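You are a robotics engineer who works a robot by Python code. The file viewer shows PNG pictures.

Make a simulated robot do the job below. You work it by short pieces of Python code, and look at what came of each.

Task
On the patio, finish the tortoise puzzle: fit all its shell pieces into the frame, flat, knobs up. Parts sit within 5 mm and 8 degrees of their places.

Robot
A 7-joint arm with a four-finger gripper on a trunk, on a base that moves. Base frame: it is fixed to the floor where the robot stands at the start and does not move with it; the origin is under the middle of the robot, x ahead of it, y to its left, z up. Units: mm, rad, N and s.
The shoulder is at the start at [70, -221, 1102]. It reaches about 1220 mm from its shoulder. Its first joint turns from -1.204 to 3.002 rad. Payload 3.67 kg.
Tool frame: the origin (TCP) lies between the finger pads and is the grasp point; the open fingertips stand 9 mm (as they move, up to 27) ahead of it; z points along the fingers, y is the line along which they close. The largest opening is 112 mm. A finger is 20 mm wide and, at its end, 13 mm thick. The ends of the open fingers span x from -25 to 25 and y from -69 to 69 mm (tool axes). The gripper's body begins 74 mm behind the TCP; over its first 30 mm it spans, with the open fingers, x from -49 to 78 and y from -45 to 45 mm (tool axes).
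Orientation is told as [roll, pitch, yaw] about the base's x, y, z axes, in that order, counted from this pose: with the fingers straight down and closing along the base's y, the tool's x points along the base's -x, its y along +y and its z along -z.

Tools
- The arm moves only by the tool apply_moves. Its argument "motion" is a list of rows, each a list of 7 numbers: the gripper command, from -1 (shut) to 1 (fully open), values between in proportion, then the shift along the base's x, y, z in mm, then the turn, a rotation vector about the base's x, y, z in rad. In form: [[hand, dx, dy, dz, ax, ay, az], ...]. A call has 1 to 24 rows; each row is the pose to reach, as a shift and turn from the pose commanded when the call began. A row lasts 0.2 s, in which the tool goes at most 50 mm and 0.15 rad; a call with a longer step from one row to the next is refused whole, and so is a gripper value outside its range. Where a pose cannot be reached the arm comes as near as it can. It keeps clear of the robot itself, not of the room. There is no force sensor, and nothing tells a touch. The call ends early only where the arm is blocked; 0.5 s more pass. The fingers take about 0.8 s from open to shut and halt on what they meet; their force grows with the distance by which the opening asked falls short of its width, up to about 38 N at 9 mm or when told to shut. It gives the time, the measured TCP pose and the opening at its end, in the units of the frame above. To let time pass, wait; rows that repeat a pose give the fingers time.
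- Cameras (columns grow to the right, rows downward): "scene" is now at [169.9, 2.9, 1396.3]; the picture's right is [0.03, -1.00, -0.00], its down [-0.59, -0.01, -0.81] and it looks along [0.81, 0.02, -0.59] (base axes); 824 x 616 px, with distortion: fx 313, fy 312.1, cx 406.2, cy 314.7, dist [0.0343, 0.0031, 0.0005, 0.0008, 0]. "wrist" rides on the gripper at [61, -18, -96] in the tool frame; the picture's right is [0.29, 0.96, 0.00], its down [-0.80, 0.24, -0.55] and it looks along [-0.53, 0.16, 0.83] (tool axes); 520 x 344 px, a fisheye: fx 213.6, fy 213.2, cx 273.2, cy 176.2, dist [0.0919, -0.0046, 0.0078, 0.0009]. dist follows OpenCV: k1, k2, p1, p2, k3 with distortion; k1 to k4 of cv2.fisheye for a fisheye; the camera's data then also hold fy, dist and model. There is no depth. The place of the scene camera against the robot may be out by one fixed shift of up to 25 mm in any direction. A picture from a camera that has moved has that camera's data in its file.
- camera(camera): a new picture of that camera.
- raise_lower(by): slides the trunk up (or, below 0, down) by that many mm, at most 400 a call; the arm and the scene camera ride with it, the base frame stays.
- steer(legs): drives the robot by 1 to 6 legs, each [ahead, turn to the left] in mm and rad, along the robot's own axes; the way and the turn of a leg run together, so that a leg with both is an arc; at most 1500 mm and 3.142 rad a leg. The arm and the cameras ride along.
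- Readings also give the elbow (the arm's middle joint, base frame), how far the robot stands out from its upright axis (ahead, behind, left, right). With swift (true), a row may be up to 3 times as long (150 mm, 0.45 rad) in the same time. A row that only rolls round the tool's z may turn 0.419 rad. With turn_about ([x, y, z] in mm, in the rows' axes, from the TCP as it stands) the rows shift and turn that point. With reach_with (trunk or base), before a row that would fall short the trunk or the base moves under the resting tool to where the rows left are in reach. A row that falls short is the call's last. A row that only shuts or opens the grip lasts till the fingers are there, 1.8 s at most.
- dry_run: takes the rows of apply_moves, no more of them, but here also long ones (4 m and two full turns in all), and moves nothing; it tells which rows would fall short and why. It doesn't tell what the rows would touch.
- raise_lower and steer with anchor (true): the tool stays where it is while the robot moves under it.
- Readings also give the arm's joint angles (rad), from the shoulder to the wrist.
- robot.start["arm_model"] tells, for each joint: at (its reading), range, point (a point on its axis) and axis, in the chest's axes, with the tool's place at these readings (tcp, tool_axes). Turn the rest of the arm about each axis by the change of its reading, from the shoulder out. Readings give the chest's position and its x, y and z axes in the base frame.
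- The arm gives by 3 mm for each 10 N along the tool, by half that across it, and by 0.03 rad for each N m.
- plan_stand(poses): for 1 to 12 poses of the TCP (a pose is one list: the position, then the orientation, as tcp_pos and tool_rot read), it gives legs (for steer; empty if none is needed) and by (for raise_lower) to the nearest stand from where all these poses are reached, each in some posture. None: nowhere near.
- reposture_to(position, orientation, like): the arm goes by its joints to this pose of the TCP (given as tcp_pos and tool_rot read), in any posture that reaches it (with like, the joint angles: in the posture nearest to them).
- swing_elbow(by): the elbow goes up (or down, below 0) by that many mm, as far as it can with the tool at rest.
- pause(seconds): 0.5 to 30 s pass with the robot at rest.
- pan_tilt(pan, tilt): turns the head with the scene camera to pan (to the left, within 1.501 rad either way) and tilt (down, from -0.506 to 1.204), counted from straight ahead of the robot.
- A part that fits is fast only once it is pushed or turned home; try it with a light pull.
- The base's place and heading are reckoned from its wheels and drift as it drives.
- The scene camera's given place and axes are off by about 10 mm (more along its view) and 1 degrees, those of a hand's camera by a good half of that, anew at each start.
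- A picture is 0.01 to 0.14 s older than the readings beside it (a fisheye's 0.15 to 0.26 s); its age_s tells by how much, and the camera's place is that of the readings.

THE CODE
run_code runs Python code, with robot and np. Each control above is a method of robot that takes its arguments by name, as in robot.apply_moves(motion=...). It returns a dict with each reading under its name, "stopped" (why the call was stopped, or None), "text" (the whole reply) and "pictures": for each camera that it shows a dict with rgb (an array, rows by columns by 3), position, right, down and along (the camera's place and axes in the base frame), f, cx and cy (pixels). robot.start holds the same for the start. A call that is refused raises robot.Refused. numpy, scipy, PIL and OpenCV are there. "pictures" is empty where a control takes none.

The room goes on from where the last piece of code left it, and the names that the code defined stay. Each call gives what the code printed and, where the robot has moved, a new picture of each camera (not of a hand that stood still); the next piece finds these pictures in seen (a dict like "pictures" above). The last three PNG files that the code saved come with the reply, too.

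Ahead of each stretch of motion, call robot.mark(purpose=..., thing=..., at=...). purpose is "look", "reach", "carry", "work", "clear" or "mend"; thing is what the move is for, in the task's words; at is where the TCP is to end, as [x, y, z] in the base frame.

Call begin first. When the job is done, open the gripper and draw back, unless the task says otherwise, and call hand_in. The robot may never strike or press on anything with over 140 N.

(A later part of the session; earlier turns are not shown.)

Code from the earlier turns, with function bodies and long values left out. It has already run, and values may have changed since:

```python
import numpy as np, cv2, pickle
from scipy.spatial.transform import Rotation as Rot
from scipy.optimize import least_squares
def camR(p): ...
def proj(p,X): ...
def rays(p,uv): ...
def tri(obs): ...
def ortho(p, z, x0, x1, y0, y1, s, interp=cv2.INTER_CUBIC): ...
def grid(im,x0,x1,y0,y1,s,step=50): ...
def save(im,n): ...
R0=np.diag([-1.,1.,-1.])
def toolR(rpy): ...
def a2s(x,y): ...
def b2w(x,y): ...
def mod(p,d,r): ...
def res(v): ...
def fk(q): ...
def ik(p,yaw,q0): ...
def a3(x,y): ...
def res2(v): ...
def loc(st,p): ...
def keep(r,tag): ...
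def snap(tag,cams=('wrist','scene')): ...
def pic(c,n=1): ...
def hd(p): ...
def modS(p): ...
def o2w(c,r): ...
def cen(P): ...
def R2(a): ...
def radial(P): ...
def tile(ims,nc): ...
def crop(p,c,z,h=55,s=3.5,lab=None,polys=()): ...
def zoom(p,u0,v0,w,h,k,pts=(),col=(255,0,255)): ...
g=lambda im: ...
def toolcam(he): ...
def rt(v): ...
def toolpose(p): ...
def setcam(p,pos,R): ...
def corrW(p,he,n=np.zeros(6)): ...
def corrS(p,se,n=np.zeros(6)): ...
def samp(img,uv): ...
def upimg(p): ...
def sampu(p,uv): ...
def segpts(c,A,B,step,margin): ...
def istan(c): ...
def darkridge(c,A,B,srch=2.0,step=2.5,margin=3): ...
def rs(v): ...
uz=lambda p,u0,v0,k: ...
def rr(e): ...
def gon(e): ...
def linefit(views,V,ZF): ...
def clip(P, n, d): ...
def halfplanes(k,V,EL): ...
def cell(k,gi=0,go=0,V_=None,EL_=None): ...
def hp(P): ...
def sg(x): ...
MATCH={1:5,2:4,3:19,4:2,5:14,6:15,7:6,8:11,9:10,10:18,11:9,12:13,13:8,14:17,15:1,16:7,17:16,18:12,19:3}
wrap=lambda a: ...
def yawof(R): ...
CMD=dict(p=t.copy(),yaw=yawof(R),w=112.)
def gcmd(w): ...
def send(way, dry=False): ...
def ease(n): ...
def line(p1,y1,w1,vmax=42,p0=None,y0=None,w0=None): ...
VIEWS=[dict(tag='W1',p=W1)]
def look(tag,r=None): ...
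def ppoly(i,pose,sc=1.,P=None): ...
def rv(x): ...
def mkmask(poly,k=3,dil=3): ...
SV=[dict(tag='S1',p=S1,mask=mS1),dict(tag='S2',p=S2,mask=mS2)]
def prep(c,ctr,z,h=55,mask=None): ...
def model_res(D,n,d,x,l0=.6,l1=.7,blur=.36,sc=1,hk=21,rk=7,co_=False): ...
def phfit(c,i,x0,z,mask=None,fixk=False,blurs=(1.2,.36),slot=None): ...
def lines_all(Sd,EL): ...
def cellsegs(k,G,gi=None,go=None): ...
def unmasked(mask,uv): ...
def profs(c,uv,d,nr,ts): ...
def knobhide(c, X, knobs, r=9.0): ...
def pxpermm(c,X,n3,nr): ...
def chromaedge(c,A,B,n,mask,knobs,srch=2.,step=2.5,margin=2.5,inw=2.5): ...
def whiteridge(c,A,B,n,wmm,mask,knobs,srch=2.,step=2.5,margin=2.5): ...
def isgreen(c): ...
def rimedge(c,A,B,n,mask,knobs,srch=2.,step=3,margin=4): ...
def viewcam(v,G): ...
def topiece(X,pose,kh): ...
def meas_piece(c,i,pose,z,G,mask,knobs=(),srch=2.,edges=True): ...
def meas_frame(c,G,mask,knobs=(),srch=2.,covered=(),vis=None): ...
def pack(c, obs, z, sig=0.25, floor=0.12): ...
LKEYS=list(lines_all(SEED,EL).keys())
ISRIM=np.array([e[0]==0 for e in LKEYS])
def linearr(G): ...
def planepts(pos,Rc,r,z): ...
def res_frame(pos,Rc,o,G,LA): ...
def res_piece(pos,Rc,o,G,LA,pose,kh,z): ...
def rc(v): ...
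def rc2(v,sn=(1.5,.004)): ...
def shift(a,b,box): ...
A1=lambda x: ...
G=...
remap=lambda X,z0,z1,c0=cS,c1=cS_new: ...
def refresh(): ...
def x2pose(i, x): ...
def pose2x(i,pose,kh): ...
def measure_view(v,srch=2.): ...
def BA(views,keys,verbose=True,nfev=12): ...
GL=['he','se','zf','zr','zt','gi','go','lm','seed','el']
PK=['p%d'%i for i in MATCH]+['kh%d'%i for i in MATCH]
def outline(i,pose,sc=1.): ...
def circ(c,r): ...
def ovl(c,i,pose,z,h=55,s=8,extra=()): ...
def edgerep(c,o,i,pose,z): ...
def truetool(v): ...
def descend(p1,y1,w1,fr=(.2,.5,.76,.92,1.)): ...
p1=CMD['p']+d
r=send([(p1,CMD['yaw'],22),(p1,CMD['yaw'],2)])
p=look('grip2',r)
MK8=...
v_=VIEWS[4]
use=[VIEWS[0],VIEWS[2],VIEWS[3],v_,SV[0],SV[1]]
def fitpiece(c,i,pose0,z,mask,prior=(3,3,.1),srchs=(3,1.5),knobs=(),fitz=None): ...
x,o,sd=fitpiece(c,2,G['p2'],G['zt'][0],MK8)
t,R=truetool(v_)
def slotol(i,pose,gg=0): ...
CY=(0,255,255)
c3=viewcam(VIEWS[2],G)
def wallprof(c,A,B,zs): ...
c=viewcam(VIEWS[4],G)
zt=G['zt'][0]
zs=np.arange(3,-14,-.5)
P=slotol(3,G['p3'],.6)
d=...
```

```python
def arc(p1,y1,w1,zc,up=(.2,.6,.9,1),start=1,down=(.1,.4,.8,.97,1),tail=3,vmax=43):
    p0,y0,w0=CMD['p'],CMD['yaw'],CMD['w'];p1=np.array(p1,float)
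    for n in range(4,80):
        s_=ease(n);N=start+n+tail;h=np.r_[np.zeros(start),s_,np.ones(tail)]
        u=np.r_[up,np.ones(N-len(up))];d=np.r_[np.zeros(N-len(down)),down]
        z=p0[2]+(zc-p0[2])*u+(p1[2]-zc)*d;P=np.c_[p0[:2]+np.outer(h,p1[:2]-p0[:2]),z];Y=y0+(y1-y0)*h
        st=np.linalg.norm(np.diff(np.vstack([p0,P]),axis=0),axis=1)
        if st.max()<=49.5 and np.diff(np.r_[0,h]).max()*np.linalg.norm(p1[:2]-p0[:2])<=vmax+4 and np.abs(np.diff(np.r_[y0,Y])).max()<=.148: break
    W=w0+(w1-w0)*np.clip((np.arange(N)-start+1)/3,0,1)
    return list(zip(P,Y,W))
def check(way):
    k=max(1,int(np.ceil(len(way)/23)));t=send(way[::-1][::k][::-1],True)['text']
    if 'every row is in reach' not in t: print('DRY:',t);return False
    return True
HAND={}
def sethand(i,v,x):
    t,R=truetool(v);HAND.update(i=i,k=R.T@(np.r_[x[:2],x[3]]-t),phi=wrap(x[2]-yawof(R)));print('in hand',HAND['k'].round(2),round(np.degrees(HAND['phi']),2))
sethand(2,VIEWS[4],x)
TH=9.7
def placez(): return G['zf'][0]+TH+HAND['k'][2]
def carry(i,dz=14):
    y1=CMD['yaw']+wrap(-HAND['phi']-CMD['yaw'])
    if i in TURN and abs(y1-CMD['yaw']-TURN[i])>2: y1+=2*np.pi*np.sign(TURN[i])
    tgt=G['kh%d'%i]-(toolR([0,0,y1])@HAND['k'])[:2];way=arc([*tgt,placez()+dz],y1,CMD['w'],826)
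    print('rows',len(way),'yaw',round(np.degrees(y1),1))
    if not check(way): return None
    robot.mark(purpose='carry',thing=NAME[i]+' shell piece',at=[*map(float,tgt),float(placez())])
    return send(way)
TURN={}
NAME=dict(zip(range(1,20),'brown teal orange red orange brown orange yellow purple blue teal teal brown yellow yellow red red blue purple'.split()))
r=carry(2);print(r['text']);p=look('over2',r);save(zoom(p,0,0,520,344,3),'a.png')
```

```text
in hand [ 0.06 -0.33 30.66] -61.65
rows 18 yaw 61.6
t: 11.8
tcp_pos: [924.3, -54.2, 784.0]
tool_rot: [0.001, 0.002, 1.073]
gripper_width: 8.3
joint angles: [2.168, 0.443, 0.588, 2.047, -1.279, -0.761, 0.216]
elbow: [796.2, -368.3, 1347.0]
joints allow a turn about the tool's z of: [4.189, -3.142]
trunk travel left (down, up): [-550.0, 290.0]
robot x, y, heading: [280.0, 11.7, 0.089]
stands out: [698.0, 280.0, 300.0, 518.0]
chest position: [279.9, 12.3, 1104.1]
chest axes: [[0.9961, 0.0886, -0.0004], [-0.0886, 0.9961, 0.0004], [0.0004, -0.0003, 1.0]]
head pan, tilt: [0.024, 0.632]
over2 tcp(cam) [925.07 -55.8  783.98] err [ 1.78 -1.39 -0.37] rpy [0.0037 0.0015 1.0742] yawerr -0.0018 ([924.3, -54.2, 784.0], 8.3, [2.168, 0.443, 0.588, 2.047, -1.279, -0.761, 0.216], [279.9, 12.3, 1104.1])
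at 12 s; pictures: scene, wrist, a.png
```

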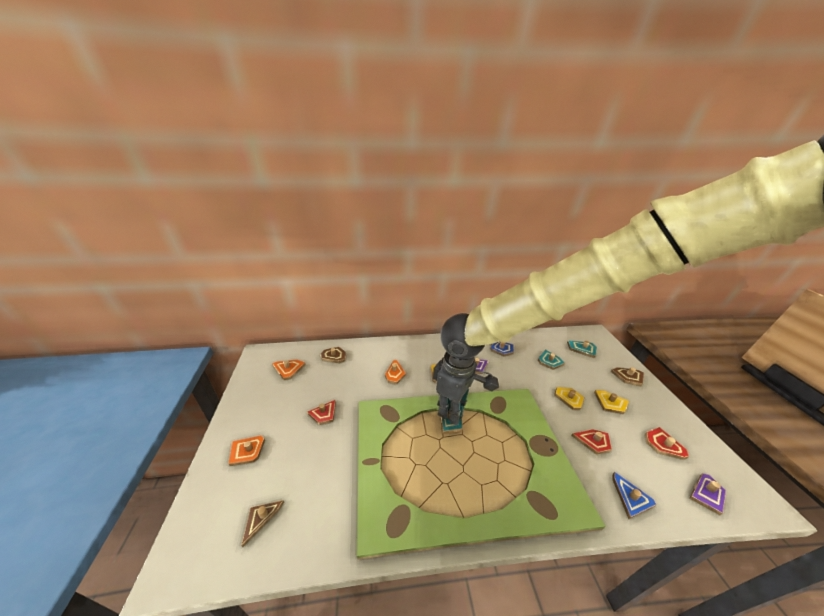

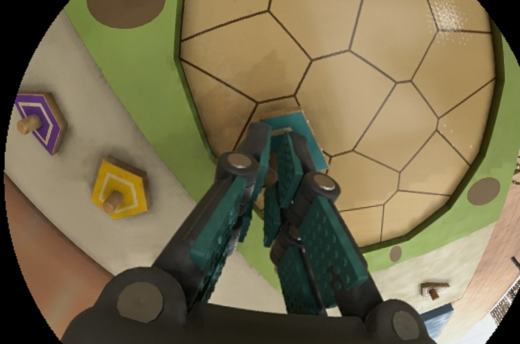

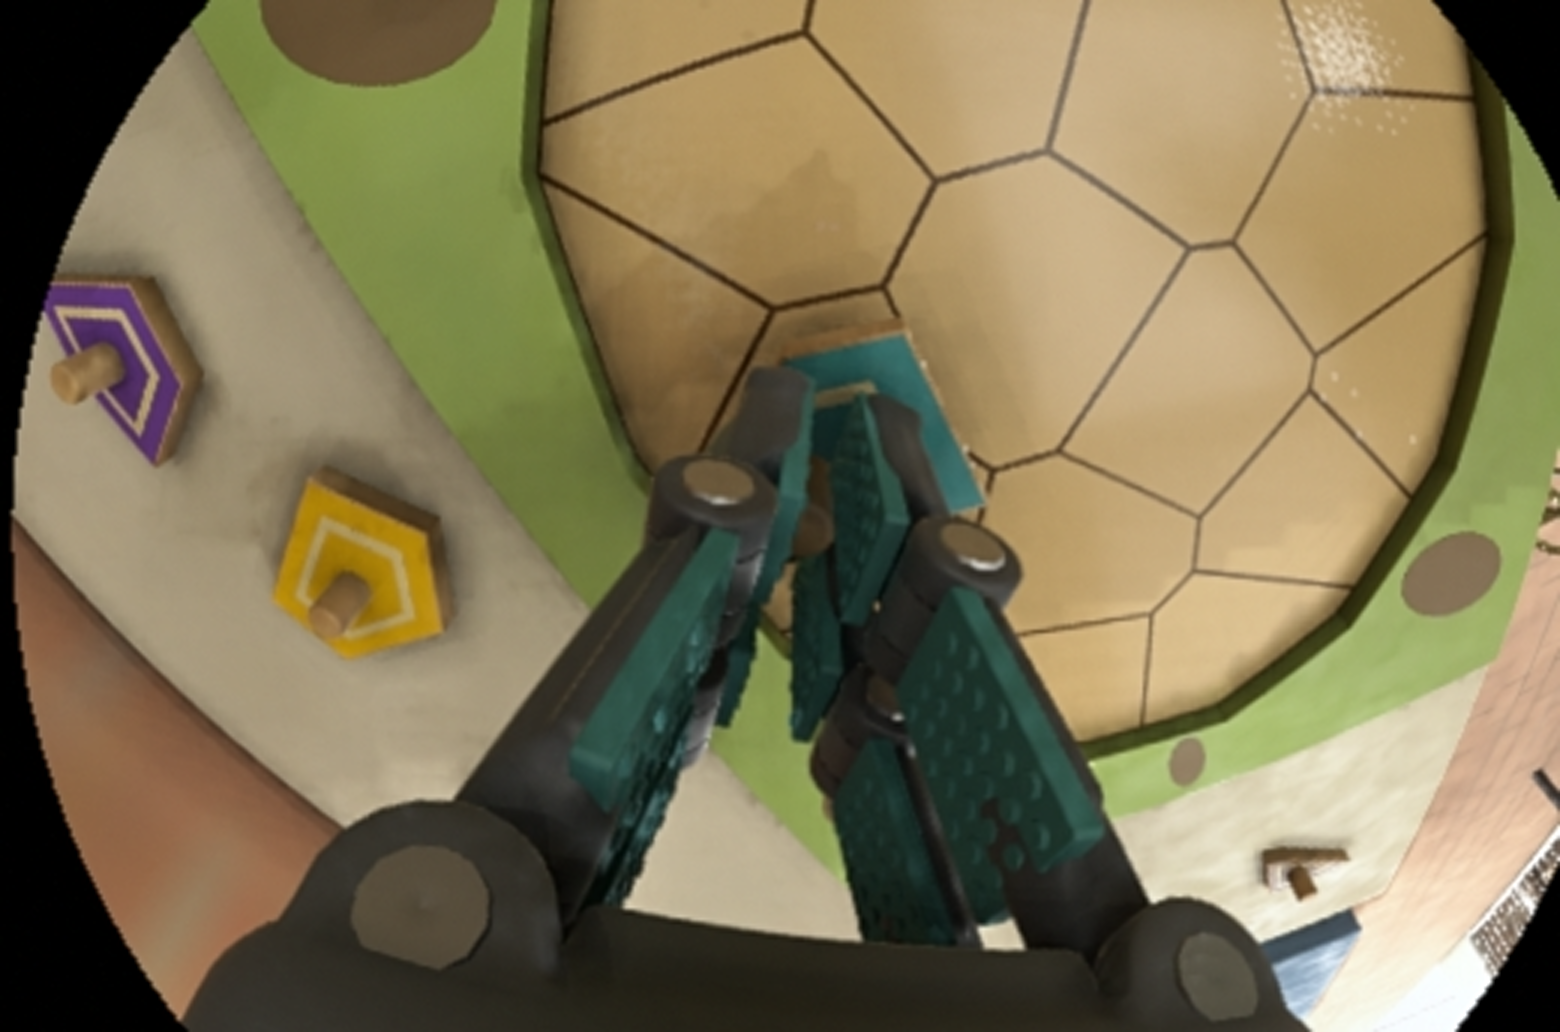

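```python
def darkridge(c,A,B,srch=2.0,step=2.5,margin=3):
    o=segpts(c,A,B,step,margin)
    if o is None: return np.zeros((0,2))
    X,uv,d,nr=o;hw=2.25 if np.linalg.norm(X.mean(0)-c['position'])>220 else 2.75
    ts=np.arange(-srch-hw,srch+hw+.01,.25);pr=profs(c,uv,d,nr,ts)
    L=pr[...,:2].mean(-1);m=int(hw*4);out=[]
    for i in range(len(uv)):
        l=L[i];rr=(l[:-2*m]+l[2*m:])/2-l[m:-m];j=rr.argmax()
        if j==0 or j==len(rr)-1: continue
        a,b=l[j],l[j+2*m]
        if rr[j]<0.08*(a+b)/2 or abs(a-b)>0.5*rr[j] or not(istan(pr[i,j]) and istan(pr[i,j+2*m])): continue
        w=np.linspace(a,b,2*m+1)-l[j:j+2*m+1];w=np.maximum(w-0.25*w.max(),0)
        out.append(uv[i]+nr[i]*(w*ts[j:j+2*m+1]).sum()/w.sum())
    return np.array(out).reshape(-1,2)
def istan(c):
    r,g,b=c[...,0],c[...,1],c[...,2]
    return (r>60)&(g/(r+1)>0.70)&(g/(r+1)<0.93)&(b/(r+1)>0.36)&(b/(r+1)<0.78)
def prismmask(c,P,z0,z1,dil=3):
    Q=np.vstack([a+(b-a)*np.linspace(0,1,6)[:,None] for a,b in zip(P,np.roll(P,-1,0))]);m=np.zeros(c['rgb'].shape[:2],np.uint8)
    us=[proj(c,np.c_[Q,np.full(len(Q),z)]) for z in np.linspace(z0,z1,4)]
    cv2.fillPoly(m,[np.round(us[0]).astype(np.int32)],1)
    for u in us[1:]: cv2.fillPoly(m,[np.round(u).astype(np.int32)],1)
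    return cv2.dilate(m,np.ones((2*dil+1,2*dil+1),np.uint8))>0
def heldpose(v):
    t,R=truetool(v);k=t+R@HAND['k'];return np.r_[k[:2],yawof(R)+HAND['phi']],k[2]
v_=VIEWS[5];v_.update(sn=(.8,.002),pieces=[8,9]);G['n_over2']=np.zeros(6)
ps,z=heldpose(v_);c=viewcam(v_,G);v_['mask']=cv2.dilate(MK8.astype(np.uint8),np.ones((5,5),np.uint8)).astype(bool)|prismmask(c,slotol(2,ps),z-TH,z,4)
for i in(8,9):
    x_,e=phfit(c,i,pose2x(i,G['p%d'%i],G['kh%d'%i]),G['zt'][0],v_['mask']);G['p%d'%i],G['kh%d'%i]=x2pose(i,x_)
S3=pic('scene',3);S3.pop('all');mS3=np.zeros((616,824),np.uint8);cv2.fillPoly(mS3,[np.array([(432,310),(480,300),(502,390),(470,400),(468,440),(436,440)])],1)
SV.append(dict(tag='S3',p=S3,mask=mS3>0,sn=(.7,.001),pieces=[i for i in MATCH if i not in(2,8,9,10)]));SV[1]['sn']=(.7,.001);G['n_S3']=np.zeros(6)
use=[VIEWS[0],VIEWS[2],VIEWS[3],VIEWS[4],v_,SV[0],SV[2]]
for it in range(3):
    for u in (use if it==1 else [v_,SV[2]]): measure_view(u,4 if it==0 and u is v_ else 1.5)
    BA(use,GL+PK,verbose=2 if it==2 else 0)
def showres(v,k=3,gain=20):
    c=viewcam(v,G);LA=linearr(G);im=zoom(v['p'],0,0,520,344,k);sets=[]
    if v.get('of') is not None: sets.append((v['of'],res_frame(c['position'],camR(c),v['of'],G,LA)))
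    for i,o in v.get('op',{}).items(): sets.append((o,res_piece(c['position'],camR(c),o,G,LA,G['p%d'%i],G['kh%d'%i],G['zt'][0])))
    for i,o in v.get('oq',{}).items(): sets.append((o,res_piece(c['position'],camR(c),o,G,LA,G['q%d'%i],G['kh%d'%i],G['zq'][0])))
    for o,r_ in sets:
        for u,e in zip(o['uv'],r_): cv2.circle(im,tuple(np.round((u+.5)*k-.5).astype(int)),2,(0,255,0) if abs(e)<.15 else (255,255,0) if abs(e)<.35 else (255,0,0) if e>0 else (0,0,255),-1)
    return im
save(showres(v_),'a.png')
c=viewcam(v_,G);r_=res_frame(c['position'],camR(c),v_['of'],G,linearr(G));o=v_['of']
print([(LKEYS[j],int(m.sum()),round(float(np.median(r_[m])),2)) for j in np.unique(o['idx']) for m in[o['idx']==j]])
```

```text
cost 215 4190 it 3
he [ 4.3177  3.3723  5.6419 -0.0016  0.0024  0.0044] +- [0.7523 0.727  0.9808 0.0011 0.0011 0.0027]
se [18.1477  4.3974 10.2476 -0.0014  0.018  -0.016 ] +- [1.9515 1.6751 2.1624 0.0019 0.0026 0.002 ]
zf [727.8687] +- [1.1483]
zr [736.6249] +- [1.1456]
zt [727.831] +- [1.1651]
gi [1.407] +- [0.0732]
go [1.3167] +- [0.2732]
lm [0.6437] +- [0.0018]
el [844.7303 -69.2127 124.4569 167.8095   0.2216   0.3088] +- [0.7553 0.7822 0.3853 0.4926 0.0038 0.0047]
n_W1 [-6.5724 -2.2618  0.7837 -0.0005  0.0003 -0.0023] +- [0.6566 0.6344 0.7545 0.0015 0.0018 0.0011]
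n_hover2b [-0.1906  0.5235 -0.3943  0.001  -0.0005 -0.0001] +- [0.4584 0.4622 0.4387 0.0011 0.0012 0.001 ]
n_low2 [ 0.9081 -0.8494 -0.27    0.0003 -0.0004  0.0003] +- [0.4517 0.456  0.4092 0.001  0.0011 0.001 ]
n_grip2 [-0.1725  0.0998 -0.999  -0.0008  0.001   0.0002] +- [0.4526 0.4619 0.4096 0.001  0.0011 0.001 ]
n_over2 [-0.4812  0.4921  1.6442 -0.0005 -0.0006  0.0001] +- [0.7062 0.7028 0.4388 0.0014 0.0013 0.0011]
n_S1 [ 0.1204  0.1569 -0.0605 -0.0001  0.0001 -0.    ] +- [1.0115 0.9146 0.8474 0.0011 0.0014 0.001 ]
n_S3 [ 0.0037  0.0123 -0.0054  0.      0.     -0.    ] +- [0.6815 0.681  0.6808 0.0009 0.001  0.0009]
W1 frame 307 0.12; W1 P1 34 0.49; W1 P2 44 0.37; W1 P3 45 0.26; W1 P4 34 0.30; W1 P5 28 0.77; W1 P6 16 0.38; W1 P7 15 0.70; hover2b frame 272 0.17; hover2b P1 25 0.16; hover2b P2 92 0.20; hover2b P3 88 0.10; hover2b P5 32 0.37; hover2b P7 17 0.53; low2 frame 275 0.18; low2 P1 13 0.06; low2 P2 52 0.10; low2 P3 96 0.11; low2 P5 34 0.24; grip2 frame 276 0.19; grip2 P1 14 0.04; grip2 P3 97 0.07; grip2 P5 34 0.35; over2 frame 446 0.07; over2 P8 85 0.08; over2 P9 72 0.14; S1 frame 338 0.20; S1 P1 29 0.18; S1 P2 22 0.26; S1 P3 50 0.35; S1 P4 25 0.43; S1 P7 13 0.68; S1 P8 11 0.75; S1 P9 6 0.23; S1 P10 9 0.32; S1 P11 17 0.38; S1 P12 11 0.39; S1 P13 27 0.70; S1 P14 11 0.46; S1 P15 21 1.10; S1 P16 39 0.44; S1 P17 33 0.47; S1 P18 46 0.13; S1 P19 45 0.18; S3 frame 297 0.21; S3 P1 32 0.21; S3 P3 49 0.36; S3 P4 25 0.43; S3 P5 24 0.36; S3 P6 12 0.81; S3 P7 13 0.84; S3 P11 17 0.25; S3 P12 11 0.43; S3 P13 26 0.53; S3 P14 8 0.57; S3 P15 20 1.90; S3 P16 39 0.48; S3 P17 32 0.33; S3 P18 46 0.17; S3 P19 44 0.14
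[((1, 15), 14, 0.04), ((1, 14), 13, 0.01), ((4, 6), 10, 0.04), ((4, 5), 4, 0.14), ((5, 6), 31, -0.01), ((6, 16), 10, 0.0), ((6, 17), 21, -0.02), ((6, 7), 31, 0.01), ((10, 18), 8, 0.05), ((10, 11), 17, 0.06), ((11, 18), 18, 0.02), ((11, 19), 15, -0.05), ((11, 12), 23, 0.03), ((12, 19), 1, 0.06), ((12, 13), 17, -0.09), ((13, 19), 18, 0.03), ((13, 15), 4, 0.06), ((13, 14), 19, -0.03), ((14, 15), 4, 0.02), ((15, 16), 4, -0.04), ((15, 19), 17, 0.02), ((16, 17), 10, 0.04), ((16, 18), 18, 0.0), ((16, 19), 28, 0.02), ((17, 18), 16, 0.02), ((18, 19), 1, -0.0), ((0, 9), 12, -0.06), ((0, 10), 23, -0.1), ((0, 11), 16, -0.0), ((0, 12), 14, 0.15), ((0, 13), 9, 0.32)]
at 12 s; pictures: a.png
```

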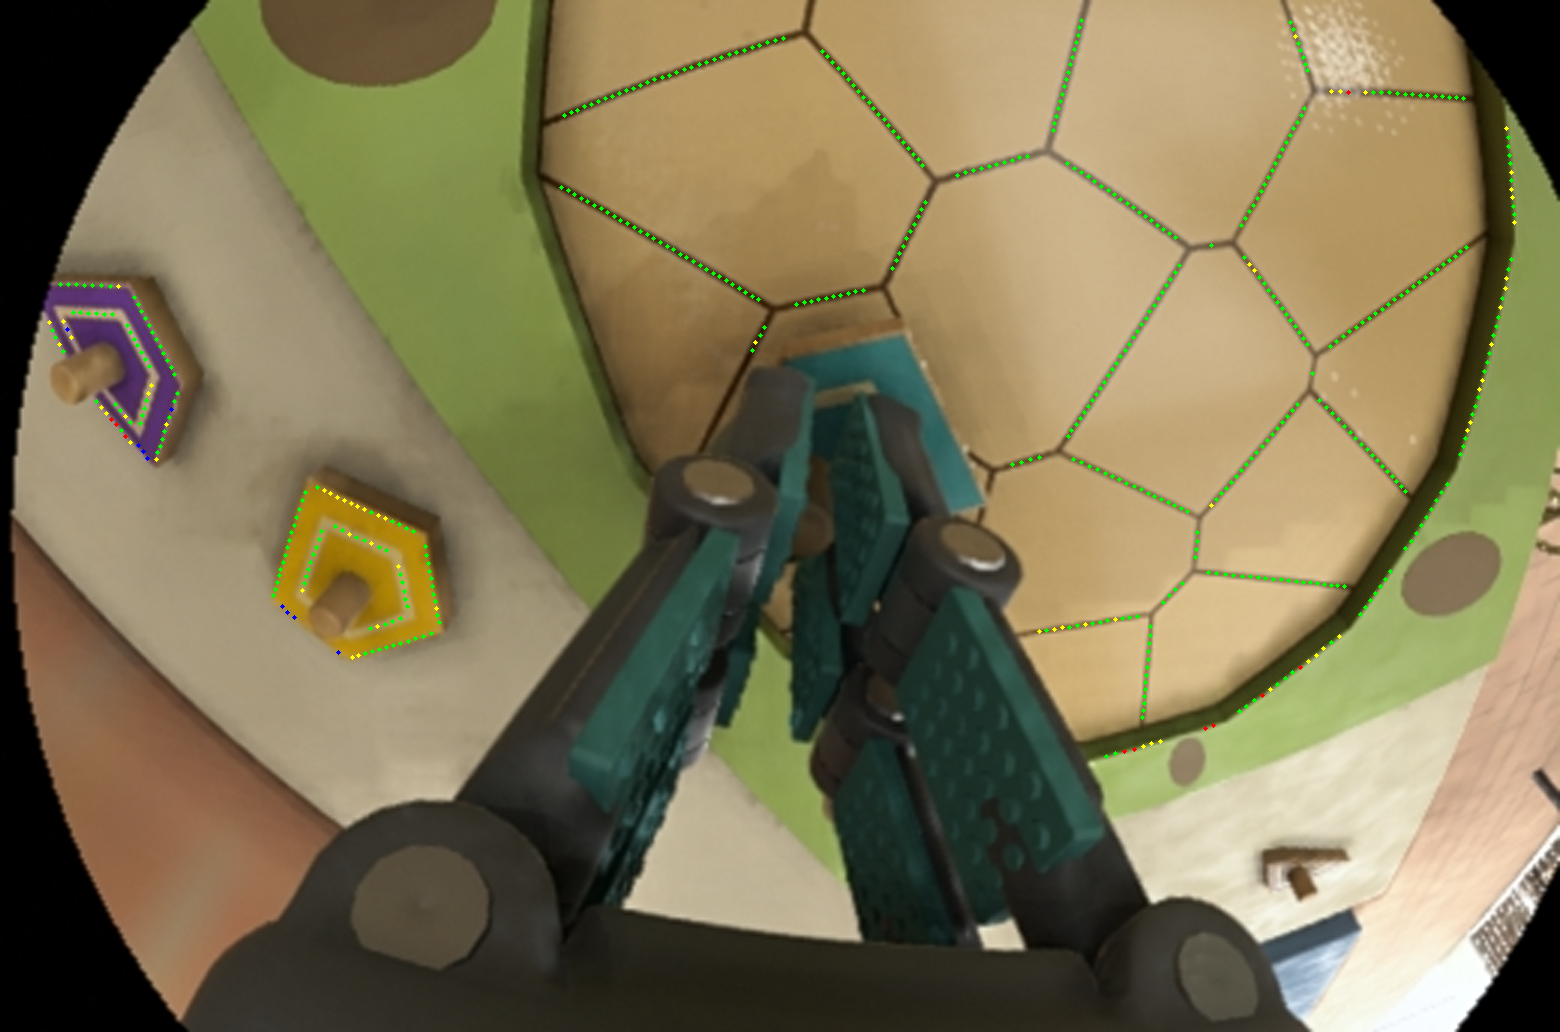

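```python
def rimedge(c,A,B,n,mask,knobs,srch=2.,step=3,margin=4):
    o=segpts(c,A,B,step,margin)
    if o is None: return np.zeros((0,2))
    X,uv,d,nr=o;k=pxpermm(c,X,np.r_[n,0],nr);nr=-nr*np.sign(k)[:,None]
    ok=unmasked(mask,uv)&knobhide(c,X,knobs)
    if not ok.any(): return np.zeros((0,2))
    uv,d,nr=uv[ok],d[ok],nr[ok];ts=np.arange(-srch-2.5,srch+2.51,.25);pr=profs(c,uv,d,nr,ts);out=[]
    wall=(c['position'][:2]-X[ok][:,:2])@(-n)/(c['position'][2]-X[0,2])*8.5*np.abs(k[ok])
    for i in range(len(uv)):
        if not isgreen(pr[i,2]) or pr[i,2,1]<80 or -.5<wall[i]<2.2: continue
        a=pr[i,:,1] if wall[i]>0 else 1.5*(pr[i,:,1]-pr[i,:,0]);gd=a[7:-13]-a[13:-7];j=gd.argmax()
        if j==0 or j==len(gd)-1 or gd[j]<12: continue
        out.append(uv[i]+nr[i]*(ts[j+10]+.25*.5*(gd[j-1]-gd[j+1])/(gd[j-1]-2*gd[j]+gd[j+1]-1e-9)))
    return np.array(out).reshape(-1,2)
for u in use: measure_view(u,1.5)
BA(use,GL+PK,verbose=1)
c=viewcam(v_,G);r_=res_frame(c['position'],camR(c),v_['of'],G,linearr(G));o=v_['of']
print([(LKEYS[j],int(m.sum()),round(float(np.median(r_[m])),2)) for j in np.unique(o['idx']) for m in[o['idx']==j] if ISRIM[j]])
x,o,sd=fitpiece(viewcam(VIEWS[4],G),2,G['p2'],G['zt'][0],MK8);sethand(2,VIEWS[4],x)
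ps,z=heldpose(v_);x,o,sd=fitpiece(c,2,ps,z,MK8);sethand(2,v_,x);print(x,G['kh2'],sd,truetool(v_)[0],CMD,placez());edgerep(c,o,2,x[:3],x[3])
save(ovl(c,2,x[:3],x[3],h=50,s=10),'a.png')
```

```text
cost 187 4114 it 2
he [ 4.4905  3.1711  5.647  -0.0018  0.0021  0.0037] +- [0.7528 0.7272 0.9808 0.0011 0.0011 0.0027]
se [18.4139  4.0731  9.3572 -0.0014  0.0177 -0.0164] +- [1.954  1.6982 2.1643 0.0019 0.0026 0.002 ]
zf [727.6636] +- [1.1481]
zr [736.5423] +- [1.1461]
zt [727.8245] +- [1.1645]
gi [1.4074] +- [0.0737]
go [1.3487] +- [0.2477]
lm [0.6438] +- [0.0018]
el [845.3443 -69.5562 124.5713 168.1588   0.2219   0.3115] +- [0.7473 0.7913 0.3714 0.5018 0.0038 0.0042]
[((0, 3), 30, -0.02), ((0, 4), 16, 0.08), ((0, 9), 12, 0.15), ((0, 10), 23, 0.07), ((0, 11), 16, 0.08), ((0, 12), 14, 0.12), ((0, 13), 9, 0.08)]
in hand [-1.24  0.59 31.84] -61.43
in hand [-1.1   0.64 31.84] -60.4
[924.59020849 -54.16745218   0.01988332 753.65390505] [927.07350547 -57.33759381] [0.08825131 0.13021319 0.00661666 0.001     ] [924.72130166 -55.45060175 785.4932518 ] {'p': array([923.28868225, -54.41010894, 784.35323531]), 'yaw': np.float64(1.0759189187895983), 'w': np.float64(2.0)} 769.2036243639575
2 [('e', (4, 16), 22, 0.01), ('e', (4, 3), 1, 0.33), ('e', (4, 6), 12, -0.01), ('w', (4, 6), 2, 0.12)]
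at 12 s; pictures: a.png
```

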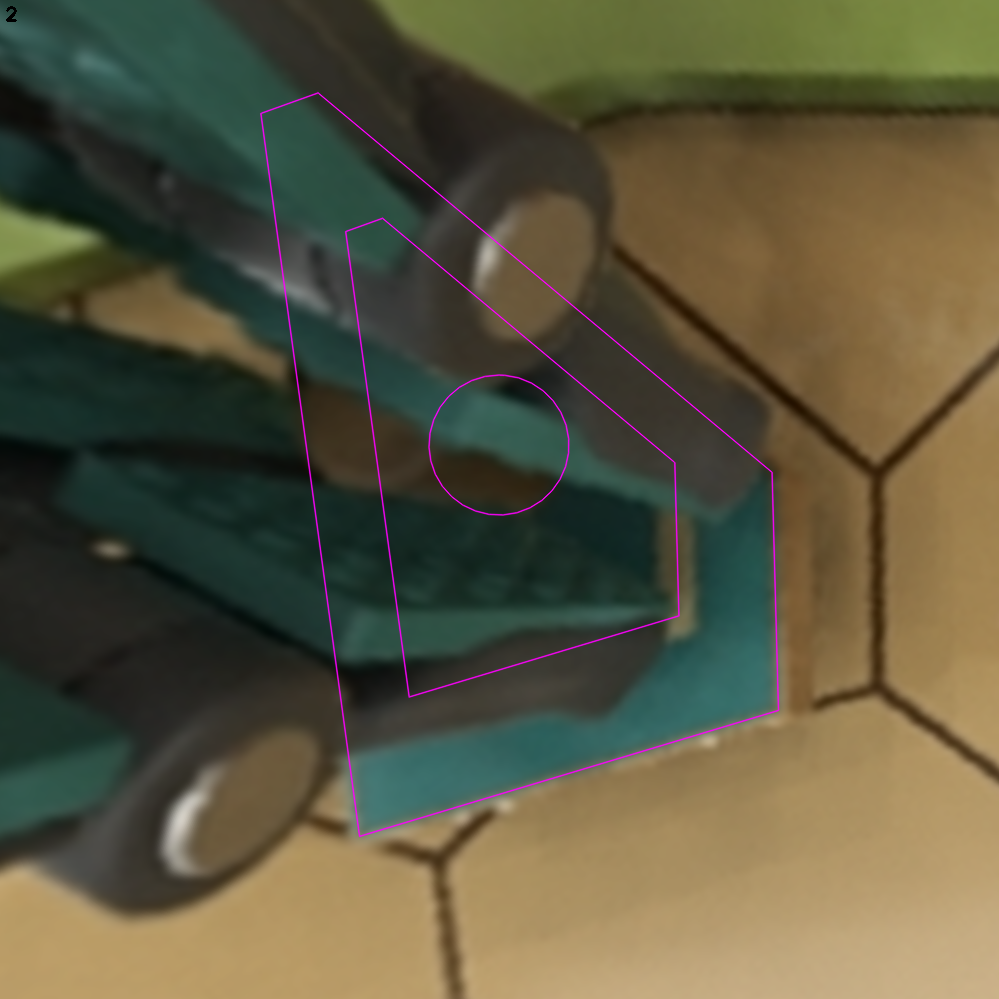

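```python
def lower(i,x,entry=(0,0,0),final=(0,0,0),press=.3):
    # x: measured held pose (kx,ky,theta,ztop)
    kh=G['kh%d'%i];p0,y0,w=CMD['p'].copy(),CMD['yaw'],CMD['w'];D=x[3]-(G['zf'][0]+TH)+press
    def at(o,dz): return (np.r_[p0[:2]+kh+np.array(o[:2])-x[:2],p0[2]-dz],y0+o[2]-wrap(x[2]),w)
    mid=(np.array(entry)+np.array(final))/2
    way=[at(entry,max(0,D-14.5)),at(entry,D-11.5),at(entry,D-7),at(mid,D-2),at(final,D)]
    print('correction',(way[0][0]-p0)[:2].round(2),round(np.degrees(way[0][1]-y0),2),'down',round(D,1))
    return send(way)
r=lower(2,x,entry=(-.75,-.25,0));print(r['text']);p=look('set2',r)
def localize(v,covered=(),held=None,base=None,srchs=(3,1.5),q=()):
    G.setdefault('n_'+v['tag'],np.zeros(6));v['covered']=covered;v.setdefault('pieces',[]);v.setdefault('sn',(1,.002))
    for sr in srchs:
        c=viewcam(v,G);m=cv2.dilate(base.astype(np.uint8),np.ones((3,3),np.uint8))>0;kn=[]
        if held: ps,z=heldpose(v);m=m|prismmask(c,slotol(held,ps),z-TH,z,3)
        mq=m.copy()
        for j in covered:
            i=INV[j];m=m|prismmask(c,slotol(i,G['q%d'%i]),G['zf'][0],G['zq'][0],1);kn.append((*G['q%d'%i][:2],G['zq'][0],G['zq'][0]+21))
        v['mask']=m;v['knobs']=kn;v['mq']=mq
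        v['of']=pack(c,meas_frame(c,G,m,srch=sr,covered=covered,knobs=kn),G['zf'][0])
        v['op']={i:o for i in v['pieces'] for o in[pack(c,meas_piece(c,i,G['p%d'%i],G['zt'][0],G,mq,srch=sr),G['zt'][0])] if o is not None}
        v['oq']={i:o for i in q for o in[pack(c,meas_piece(c,i,G['q%d'%i],G['zq'][0],G,mq,kn,srch=sr),G['zq'][0])] if o is not None}
        BA([v],[],verbose=0)
INV={j:i for i,j in MATCH.items()};G['zq']=G['zf']+TH
v_=VIEWS[-1];G['n_set2']=G['n_over2'].copy();v_['pieces']=[8,9];localize(v_,held=2,base=MK8)
t,R=truetool(v_);print('true tool',t,'moved',t-truetool(VIEWS[5])[0],'cmd moved',CMD['p']-VIEWS[5]['cmd']['p'])
c=viewcam(v_,G);ps,z=heldpose(v_);x2,o,sd=fitpiece(c,2,ps,z,MK8);print('pred',ps,z,'meas',x2,'home',G['kh2'],G['zq'])
x2,o,sd=fitpiece(c,2,ps,G['zq'][0],MK8);print('meas at floor height',x2)
save(ovl(c,2,x2[:3],x2[3],h=50,s=10),'a.png');save(showres(v_),'b.png')
```

```text
correction [ 1.73 -3.42] -1.14 down 16.6
t: 12.9
tcp_pos: [926.0, -58.7, 771.0]
tool_rot: [-0.002, 0.003, 1.058]
gripper_width: 8.3
joint angles: [2.15, 0.435, 0.571, 2.039, -1.295, -0.737, 0.236]
elbow: [802.3, -364.5, 1341.6]
joints allow a turn about the tool's z of: [4.363, -3.316]
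trunk travel left (down, up): [-550.0, 290.0]
robot x, y, heading: [280.0, 11.7, 0.089]
stands out: [699.0, 280.0, 300.0, 514.0]
chest position: [279.1, 12.3, 1104.2]
chest axes: [[0.9961, 0.0887, 0.0003], [-0.0887, 0.9961, 0.0002], [-0.0003, -0.0003, 1.0]]
head pan, tilt: [0.026, 0.632]
set2 tcp(cam) [927.97 -59.32 769.09] err [ 2.19 -1.74  1.32] rpy [0.0019 0.0008 1.0594] yawerr 0.0033 ([926.0, -58.7, 771.0], 8.3, [2.15, 0.435, 0.571, 2.039, -1.295, -0.737, 0.236], [279.1, 12.3, 1104.2])
true tool [927.78644    -59.57513722 769.25919693] moved [  3.06513834  -4.12453547 -16.23405487] cmd moved [  2.48329698  -3.17014163 -16.59033683]
pred [927.67974878 -58.27120313   0.00237079] 737.4206034837864 meas [927.58781776 -58.09444278   0.01206282 737.42060385] home [927.07350547 -57.33759381] [737.36356823]
meas at floor height [927.58795691 -58.06217154   0.01225047 737.36356862]
at 13 s; pictures: scene, wrist, a.png, b.png
```

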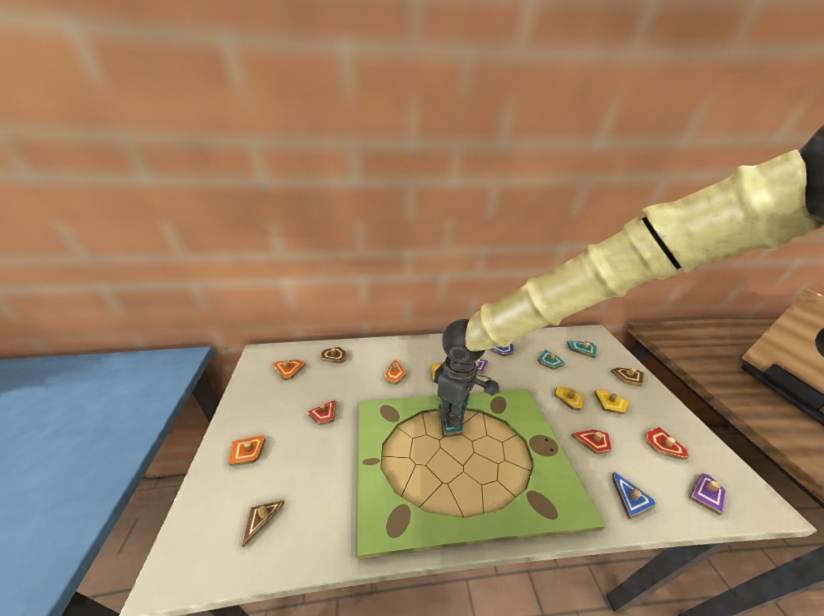

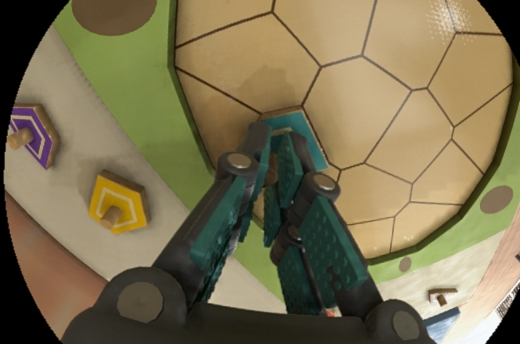

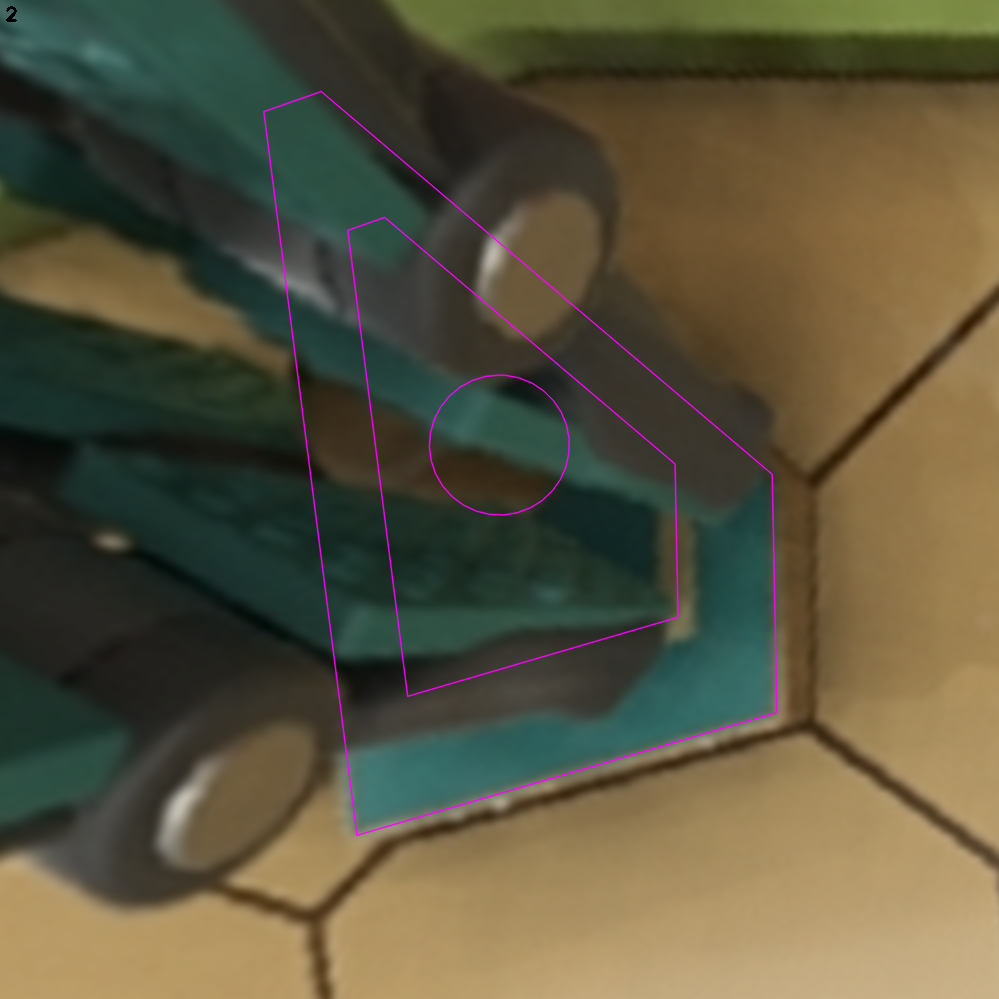

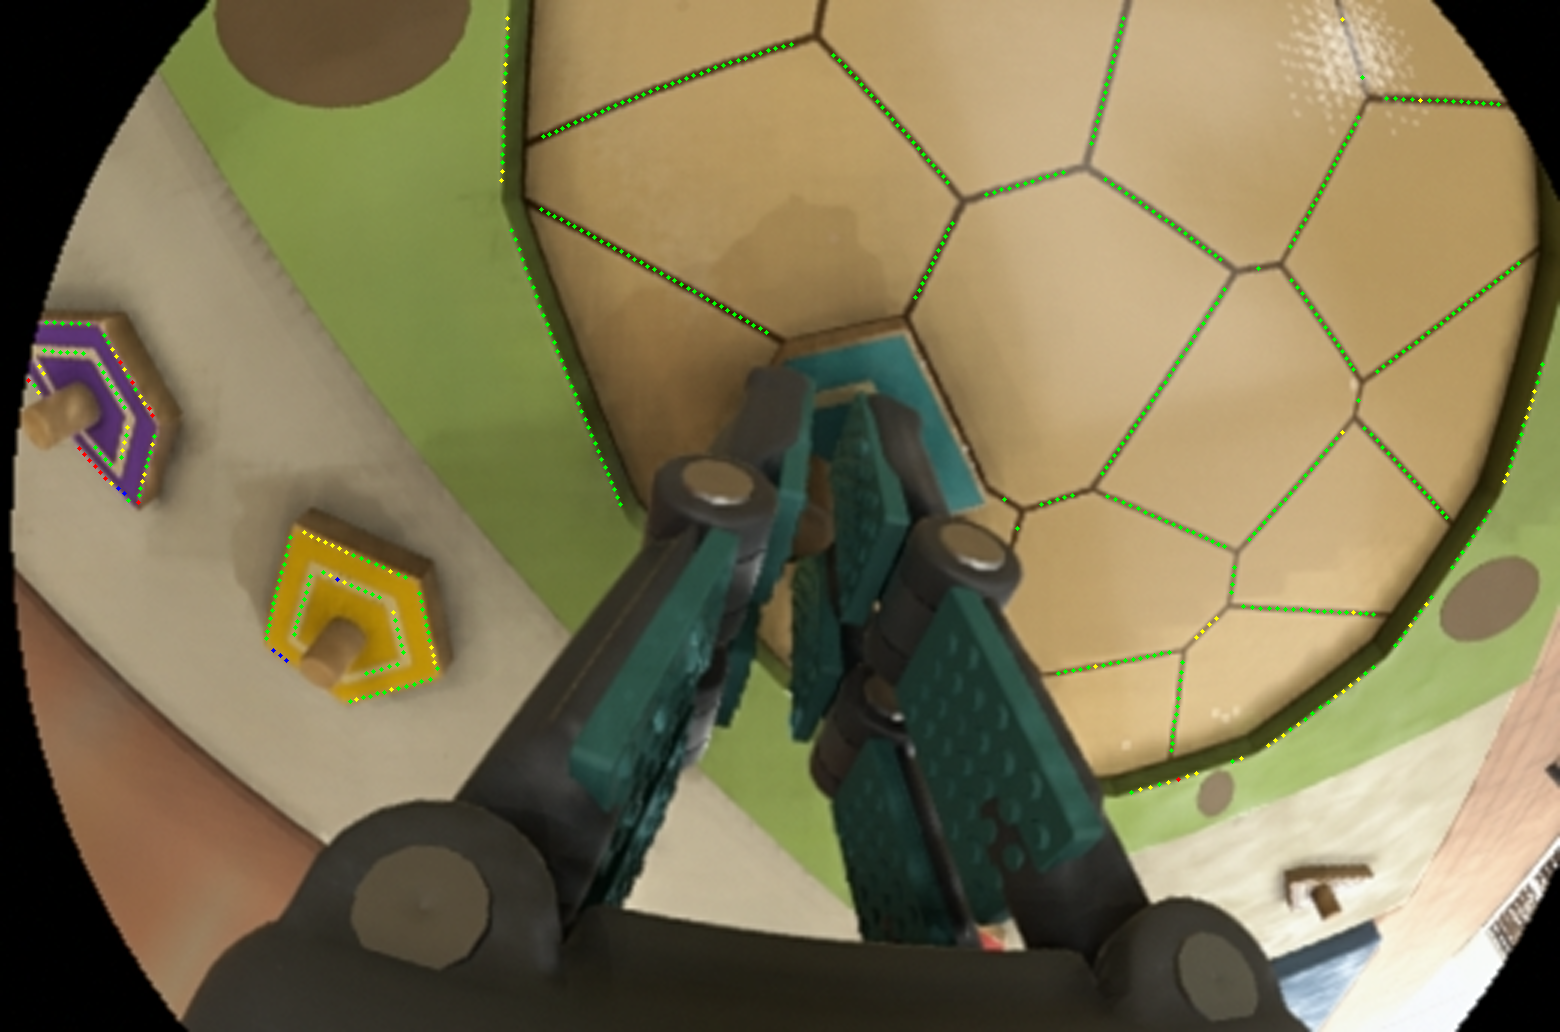

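```python
kh=G['kh2'];p1=CMD['p']+np.r_[kh-x2[:2],0];y1=CMD['yaw']-x2[2];c_prev=dict(CMD);t_prev=truetool(VIEWS[-1])
r=send([(p1,y1,2),(p1,y1,2)]);p=look('set2b',r);v_=VIEWS[-1];v_['pieces']=[8,9];localize(v_,held=2,base=MK8)
t,R=truetool(v_);print('moved',t-t_prev[0],yawof(R)-yawof(t_prev[1]),'cmd moved',CMD['p']-c_prev['p'],CMD['yaw']-c_prev['yaw'],r['t'])
c=viewcam(v_,G);ps,z=heldpose(v_);x2,o,sd=fitpiece(c,2,ps,z,MK8);print('pred',ps,z,'meas',x2,'home',G['kh2'],G['zq'])
ims=[zoom(VIEWS[k]['p'],255,100,80,80,6) for k in(4,5,6,7)];save(np.hstack(ims),'a.png')
for k in(4,5,6,7):
    v=VIEWS[k];ps,z=heldpose(v);xx,o,sd=fitpiece(viewcam(v,G),2,ps,z,MK8);t,R=truetool(v);print(v['tag'],(R.T@(np.r_[xx[:2],z]-t)).round(2),np.degrees(wrap(xx[2]-yawof(R))).round(2),Rot.from_matrix(R@R0.T).as_euler('xyz').round(4),(t-v['cmd']['p']).round(2),round(yawof(R)-v['cmd']['yaw'],4))
```

```text
set2b tcp(cam) [925.98 -57.93 768.55] err [ 0.73 -1.08  0.78] rpy [-0.0019  0.0037  1.0457] yawerr 0.0019 ([926.8, -57.5, 769.2], 8.3, [2.152, 0.428, 0.569, 2.039, -1.295, -0.735, 0.253], [279.3, 12.3, 1104.1])
moved [-0.14236656  0.46443689 -0.06148981] -0.006682461526945405 cmd moved [-0.51445144  0.72457773  0.        ] -0.012250468580547347 13.5
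pred [927.62594882 -57.89872014  -0.00431167] 737.3553071546522 meas [927.68630964 -57.89009197  -0.00301243 737.35530696] home [927.07350547 -57.33759381] [737.36356823]
grip2 [-1.23  0.59 31.84] -61.44 [ 0.0006  0.002  -0.5218] [ 0.18  1.17 -0.83] 0.0018
over2 [-1.09  0.64 31.84] -60.37 [0.0026 0.001  1.074 ] [ 1.43 -1.04  1.14] -0.0019
set2 [-1.21  0.81 31.84] -59.84 [0.0028 0.0004 1.0565] [ 2.01 -1.99  1.5 ] 0.0004
set2b [-1.13  0.6  31.84] -60.32 [-0.0008  0.0017  1.0498] [ 2.39 -2.26  1.43] 0.006
at 13 s; pictures: scene, wrist, a.png
```

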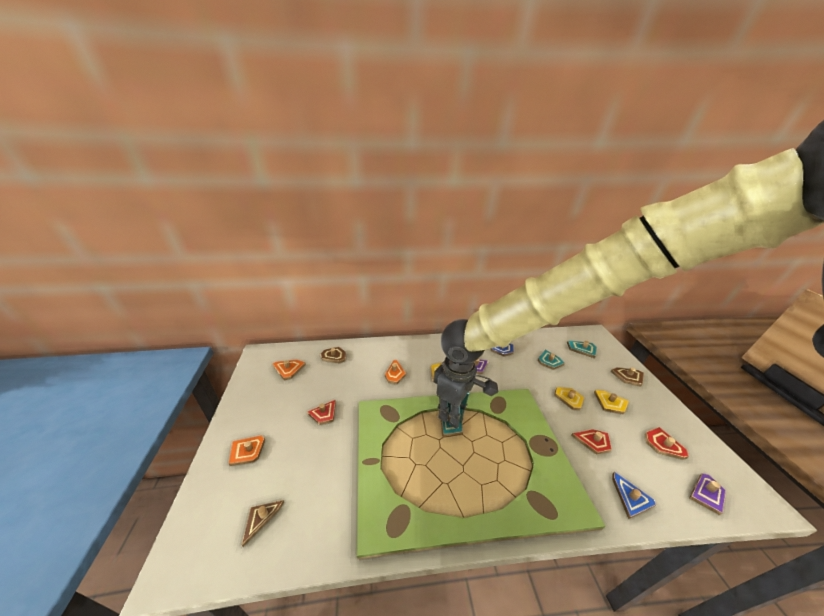

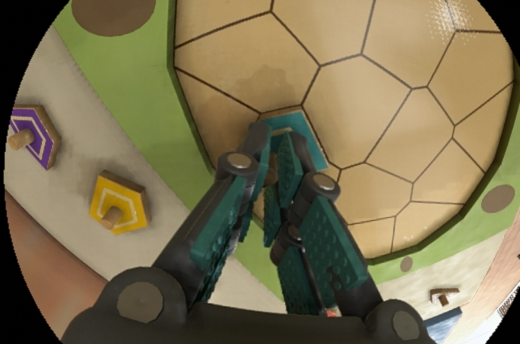

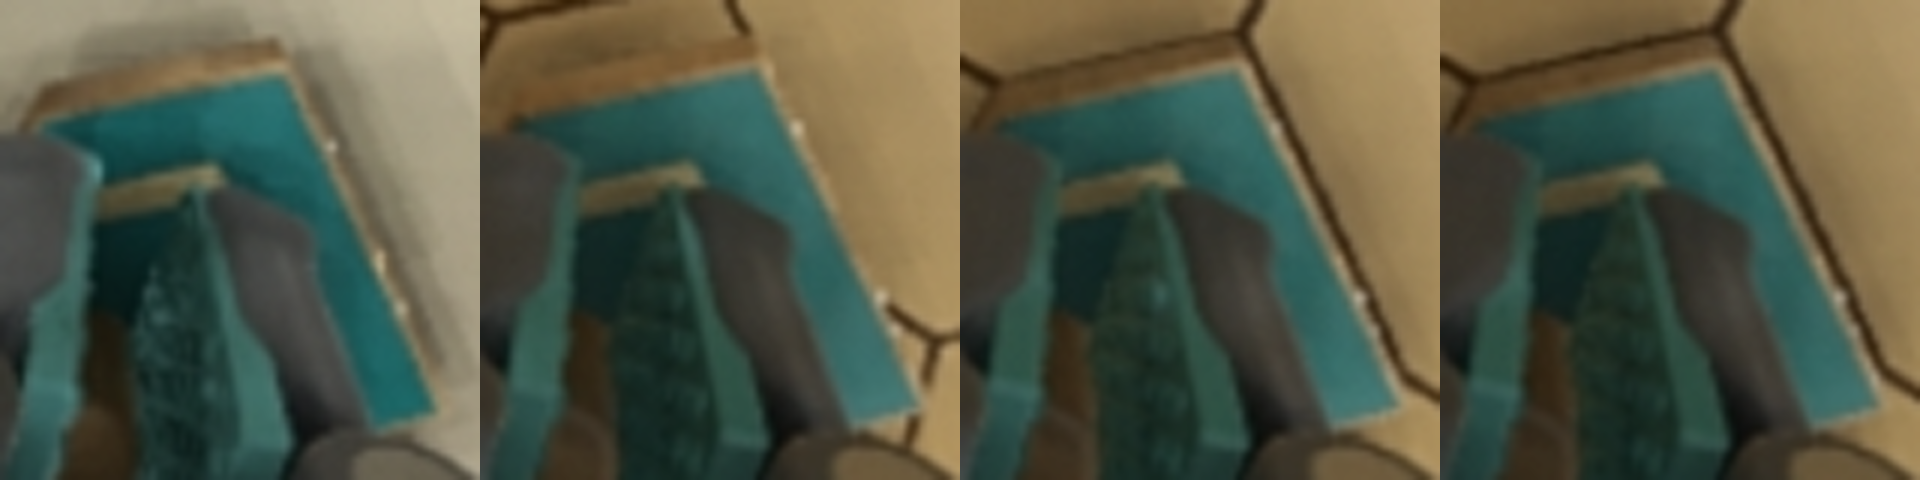

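```python
p=look('set2c',r);v_=VIEWS[-1];v_['pieces']=[8,9];localize(v_,held=2,base=MK8)
t,R=truetool(v_);print('moved',t-t_prev[0],yawof(R)-yawof(t_prev[1]),'cmd moved',CMD['p']-c_prev['p'],CMD['yaw']-c_prev['yaw'],p['age_s'])
c=viewcam(v_,G);ps,z=heldpose(v_);x2,o,sd=fitpiece(c,2,ps,z,MK8);print('pred',ps,z,'meas',x2,'home',G['kh2'],G['zq'])
print(shift(VIEWS[-2]['p'],p,(330,20,480,150)),shift(seen['wrist'],p,(330,20,480,150)),seen['wrist']['position'],p['position'],VIEWS[-2]['p']['position'])
```

```text
set2c tcp(cam) [925.98 -57.93 768.55] err [ 0.73 -1.08  0.78] rpy [-0.0019  0.0037  1.0457] yawerr 0.0019 ([926.8, -57.5, 769.2], 8.3, [2.152, 0.428, 0.569, 2.039, -1.295, -0.735, 0.253], [279.3, 12.3, 1104.1])
moved [-0.14154166  0.46415474 -0.06248384] -0.0066855852836831264 cmd moved [-0.51445144  0.72457773  0.        ] -0.012250468580547347 0.21
pred [927.62651342 -57.89865811  -0.00431479] 737.3543263815515 meas [927.63662373 -57.8648889   -0.00203381 737.35432615] home [927.07350547 -57.33759381] [737.36356823]
[0.00211152 0.00060985] [-0.00359342  0.00109045] [ 911.2 -119.   864.5] [ 911.2 -119.   864.5] [ 911.2 -119.   864.5]
at 13 s; pictures: none, as the robot has not moved
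```

```python
r=robot.pause(seconds=0.5);p=look('set2d',r);v_=VIEWS[-1];v_['pieces']=[8,9];localize(v_,held=2,base=MK8)
t,R=truetool(v_);print('moved',t-t_prev[0],yawof(R)-yawof(t_prev[1]),'cmd moved',CMD['p']-c_prev['p'],CMD['yaw']-c_prev['yaw'],p['age_s'],r['t'],Rot.from_matrix(R@R0.T).as_euler('xyz').round(4))
c=viewcam(v_,G);ps,z=heldpose(v_);x2,o,sd=fitpiece(c,2,ps,z,MK8);print('pred',ps,z,'meas',x2,'home',G['kh2'],G['zq'])
print(shift(VIEWS[-2]['p'],p,(330,20,480,150)))
```

```text
set2d tcp(cam) [925.89 -57.78 768.48] err [ 0.63 -0.92  0.72] rpy [-0.0014  0.0032  1.0453] yawerr 0.0015 ([926.7, -57.4, 769.2], 8.3, [2.152, 0.428, 0.569, 2.039, -1.295, -0.735, 0.253], [279.3, 12.2, 1104.1])
moved [-0.68017645  1.41098876 -0.07976493] -0.011840042087184255 cmd moved [-0.51445144  0.72457773  0.        ] -0.012250468580547347 0.187 14.0 [-0.0016  0.0016  1.0446]
pred [927.11766708 -56.96186246  -0.00946925] 737.3366614265128 meas [927.12116504 -56.9505524   -0.00788587 737.33666123] home [927.07350547 -57.33759381] [737.36356823]
[-0.658121 -2.058702]
at 14 s; pictures: scene, wrist
```

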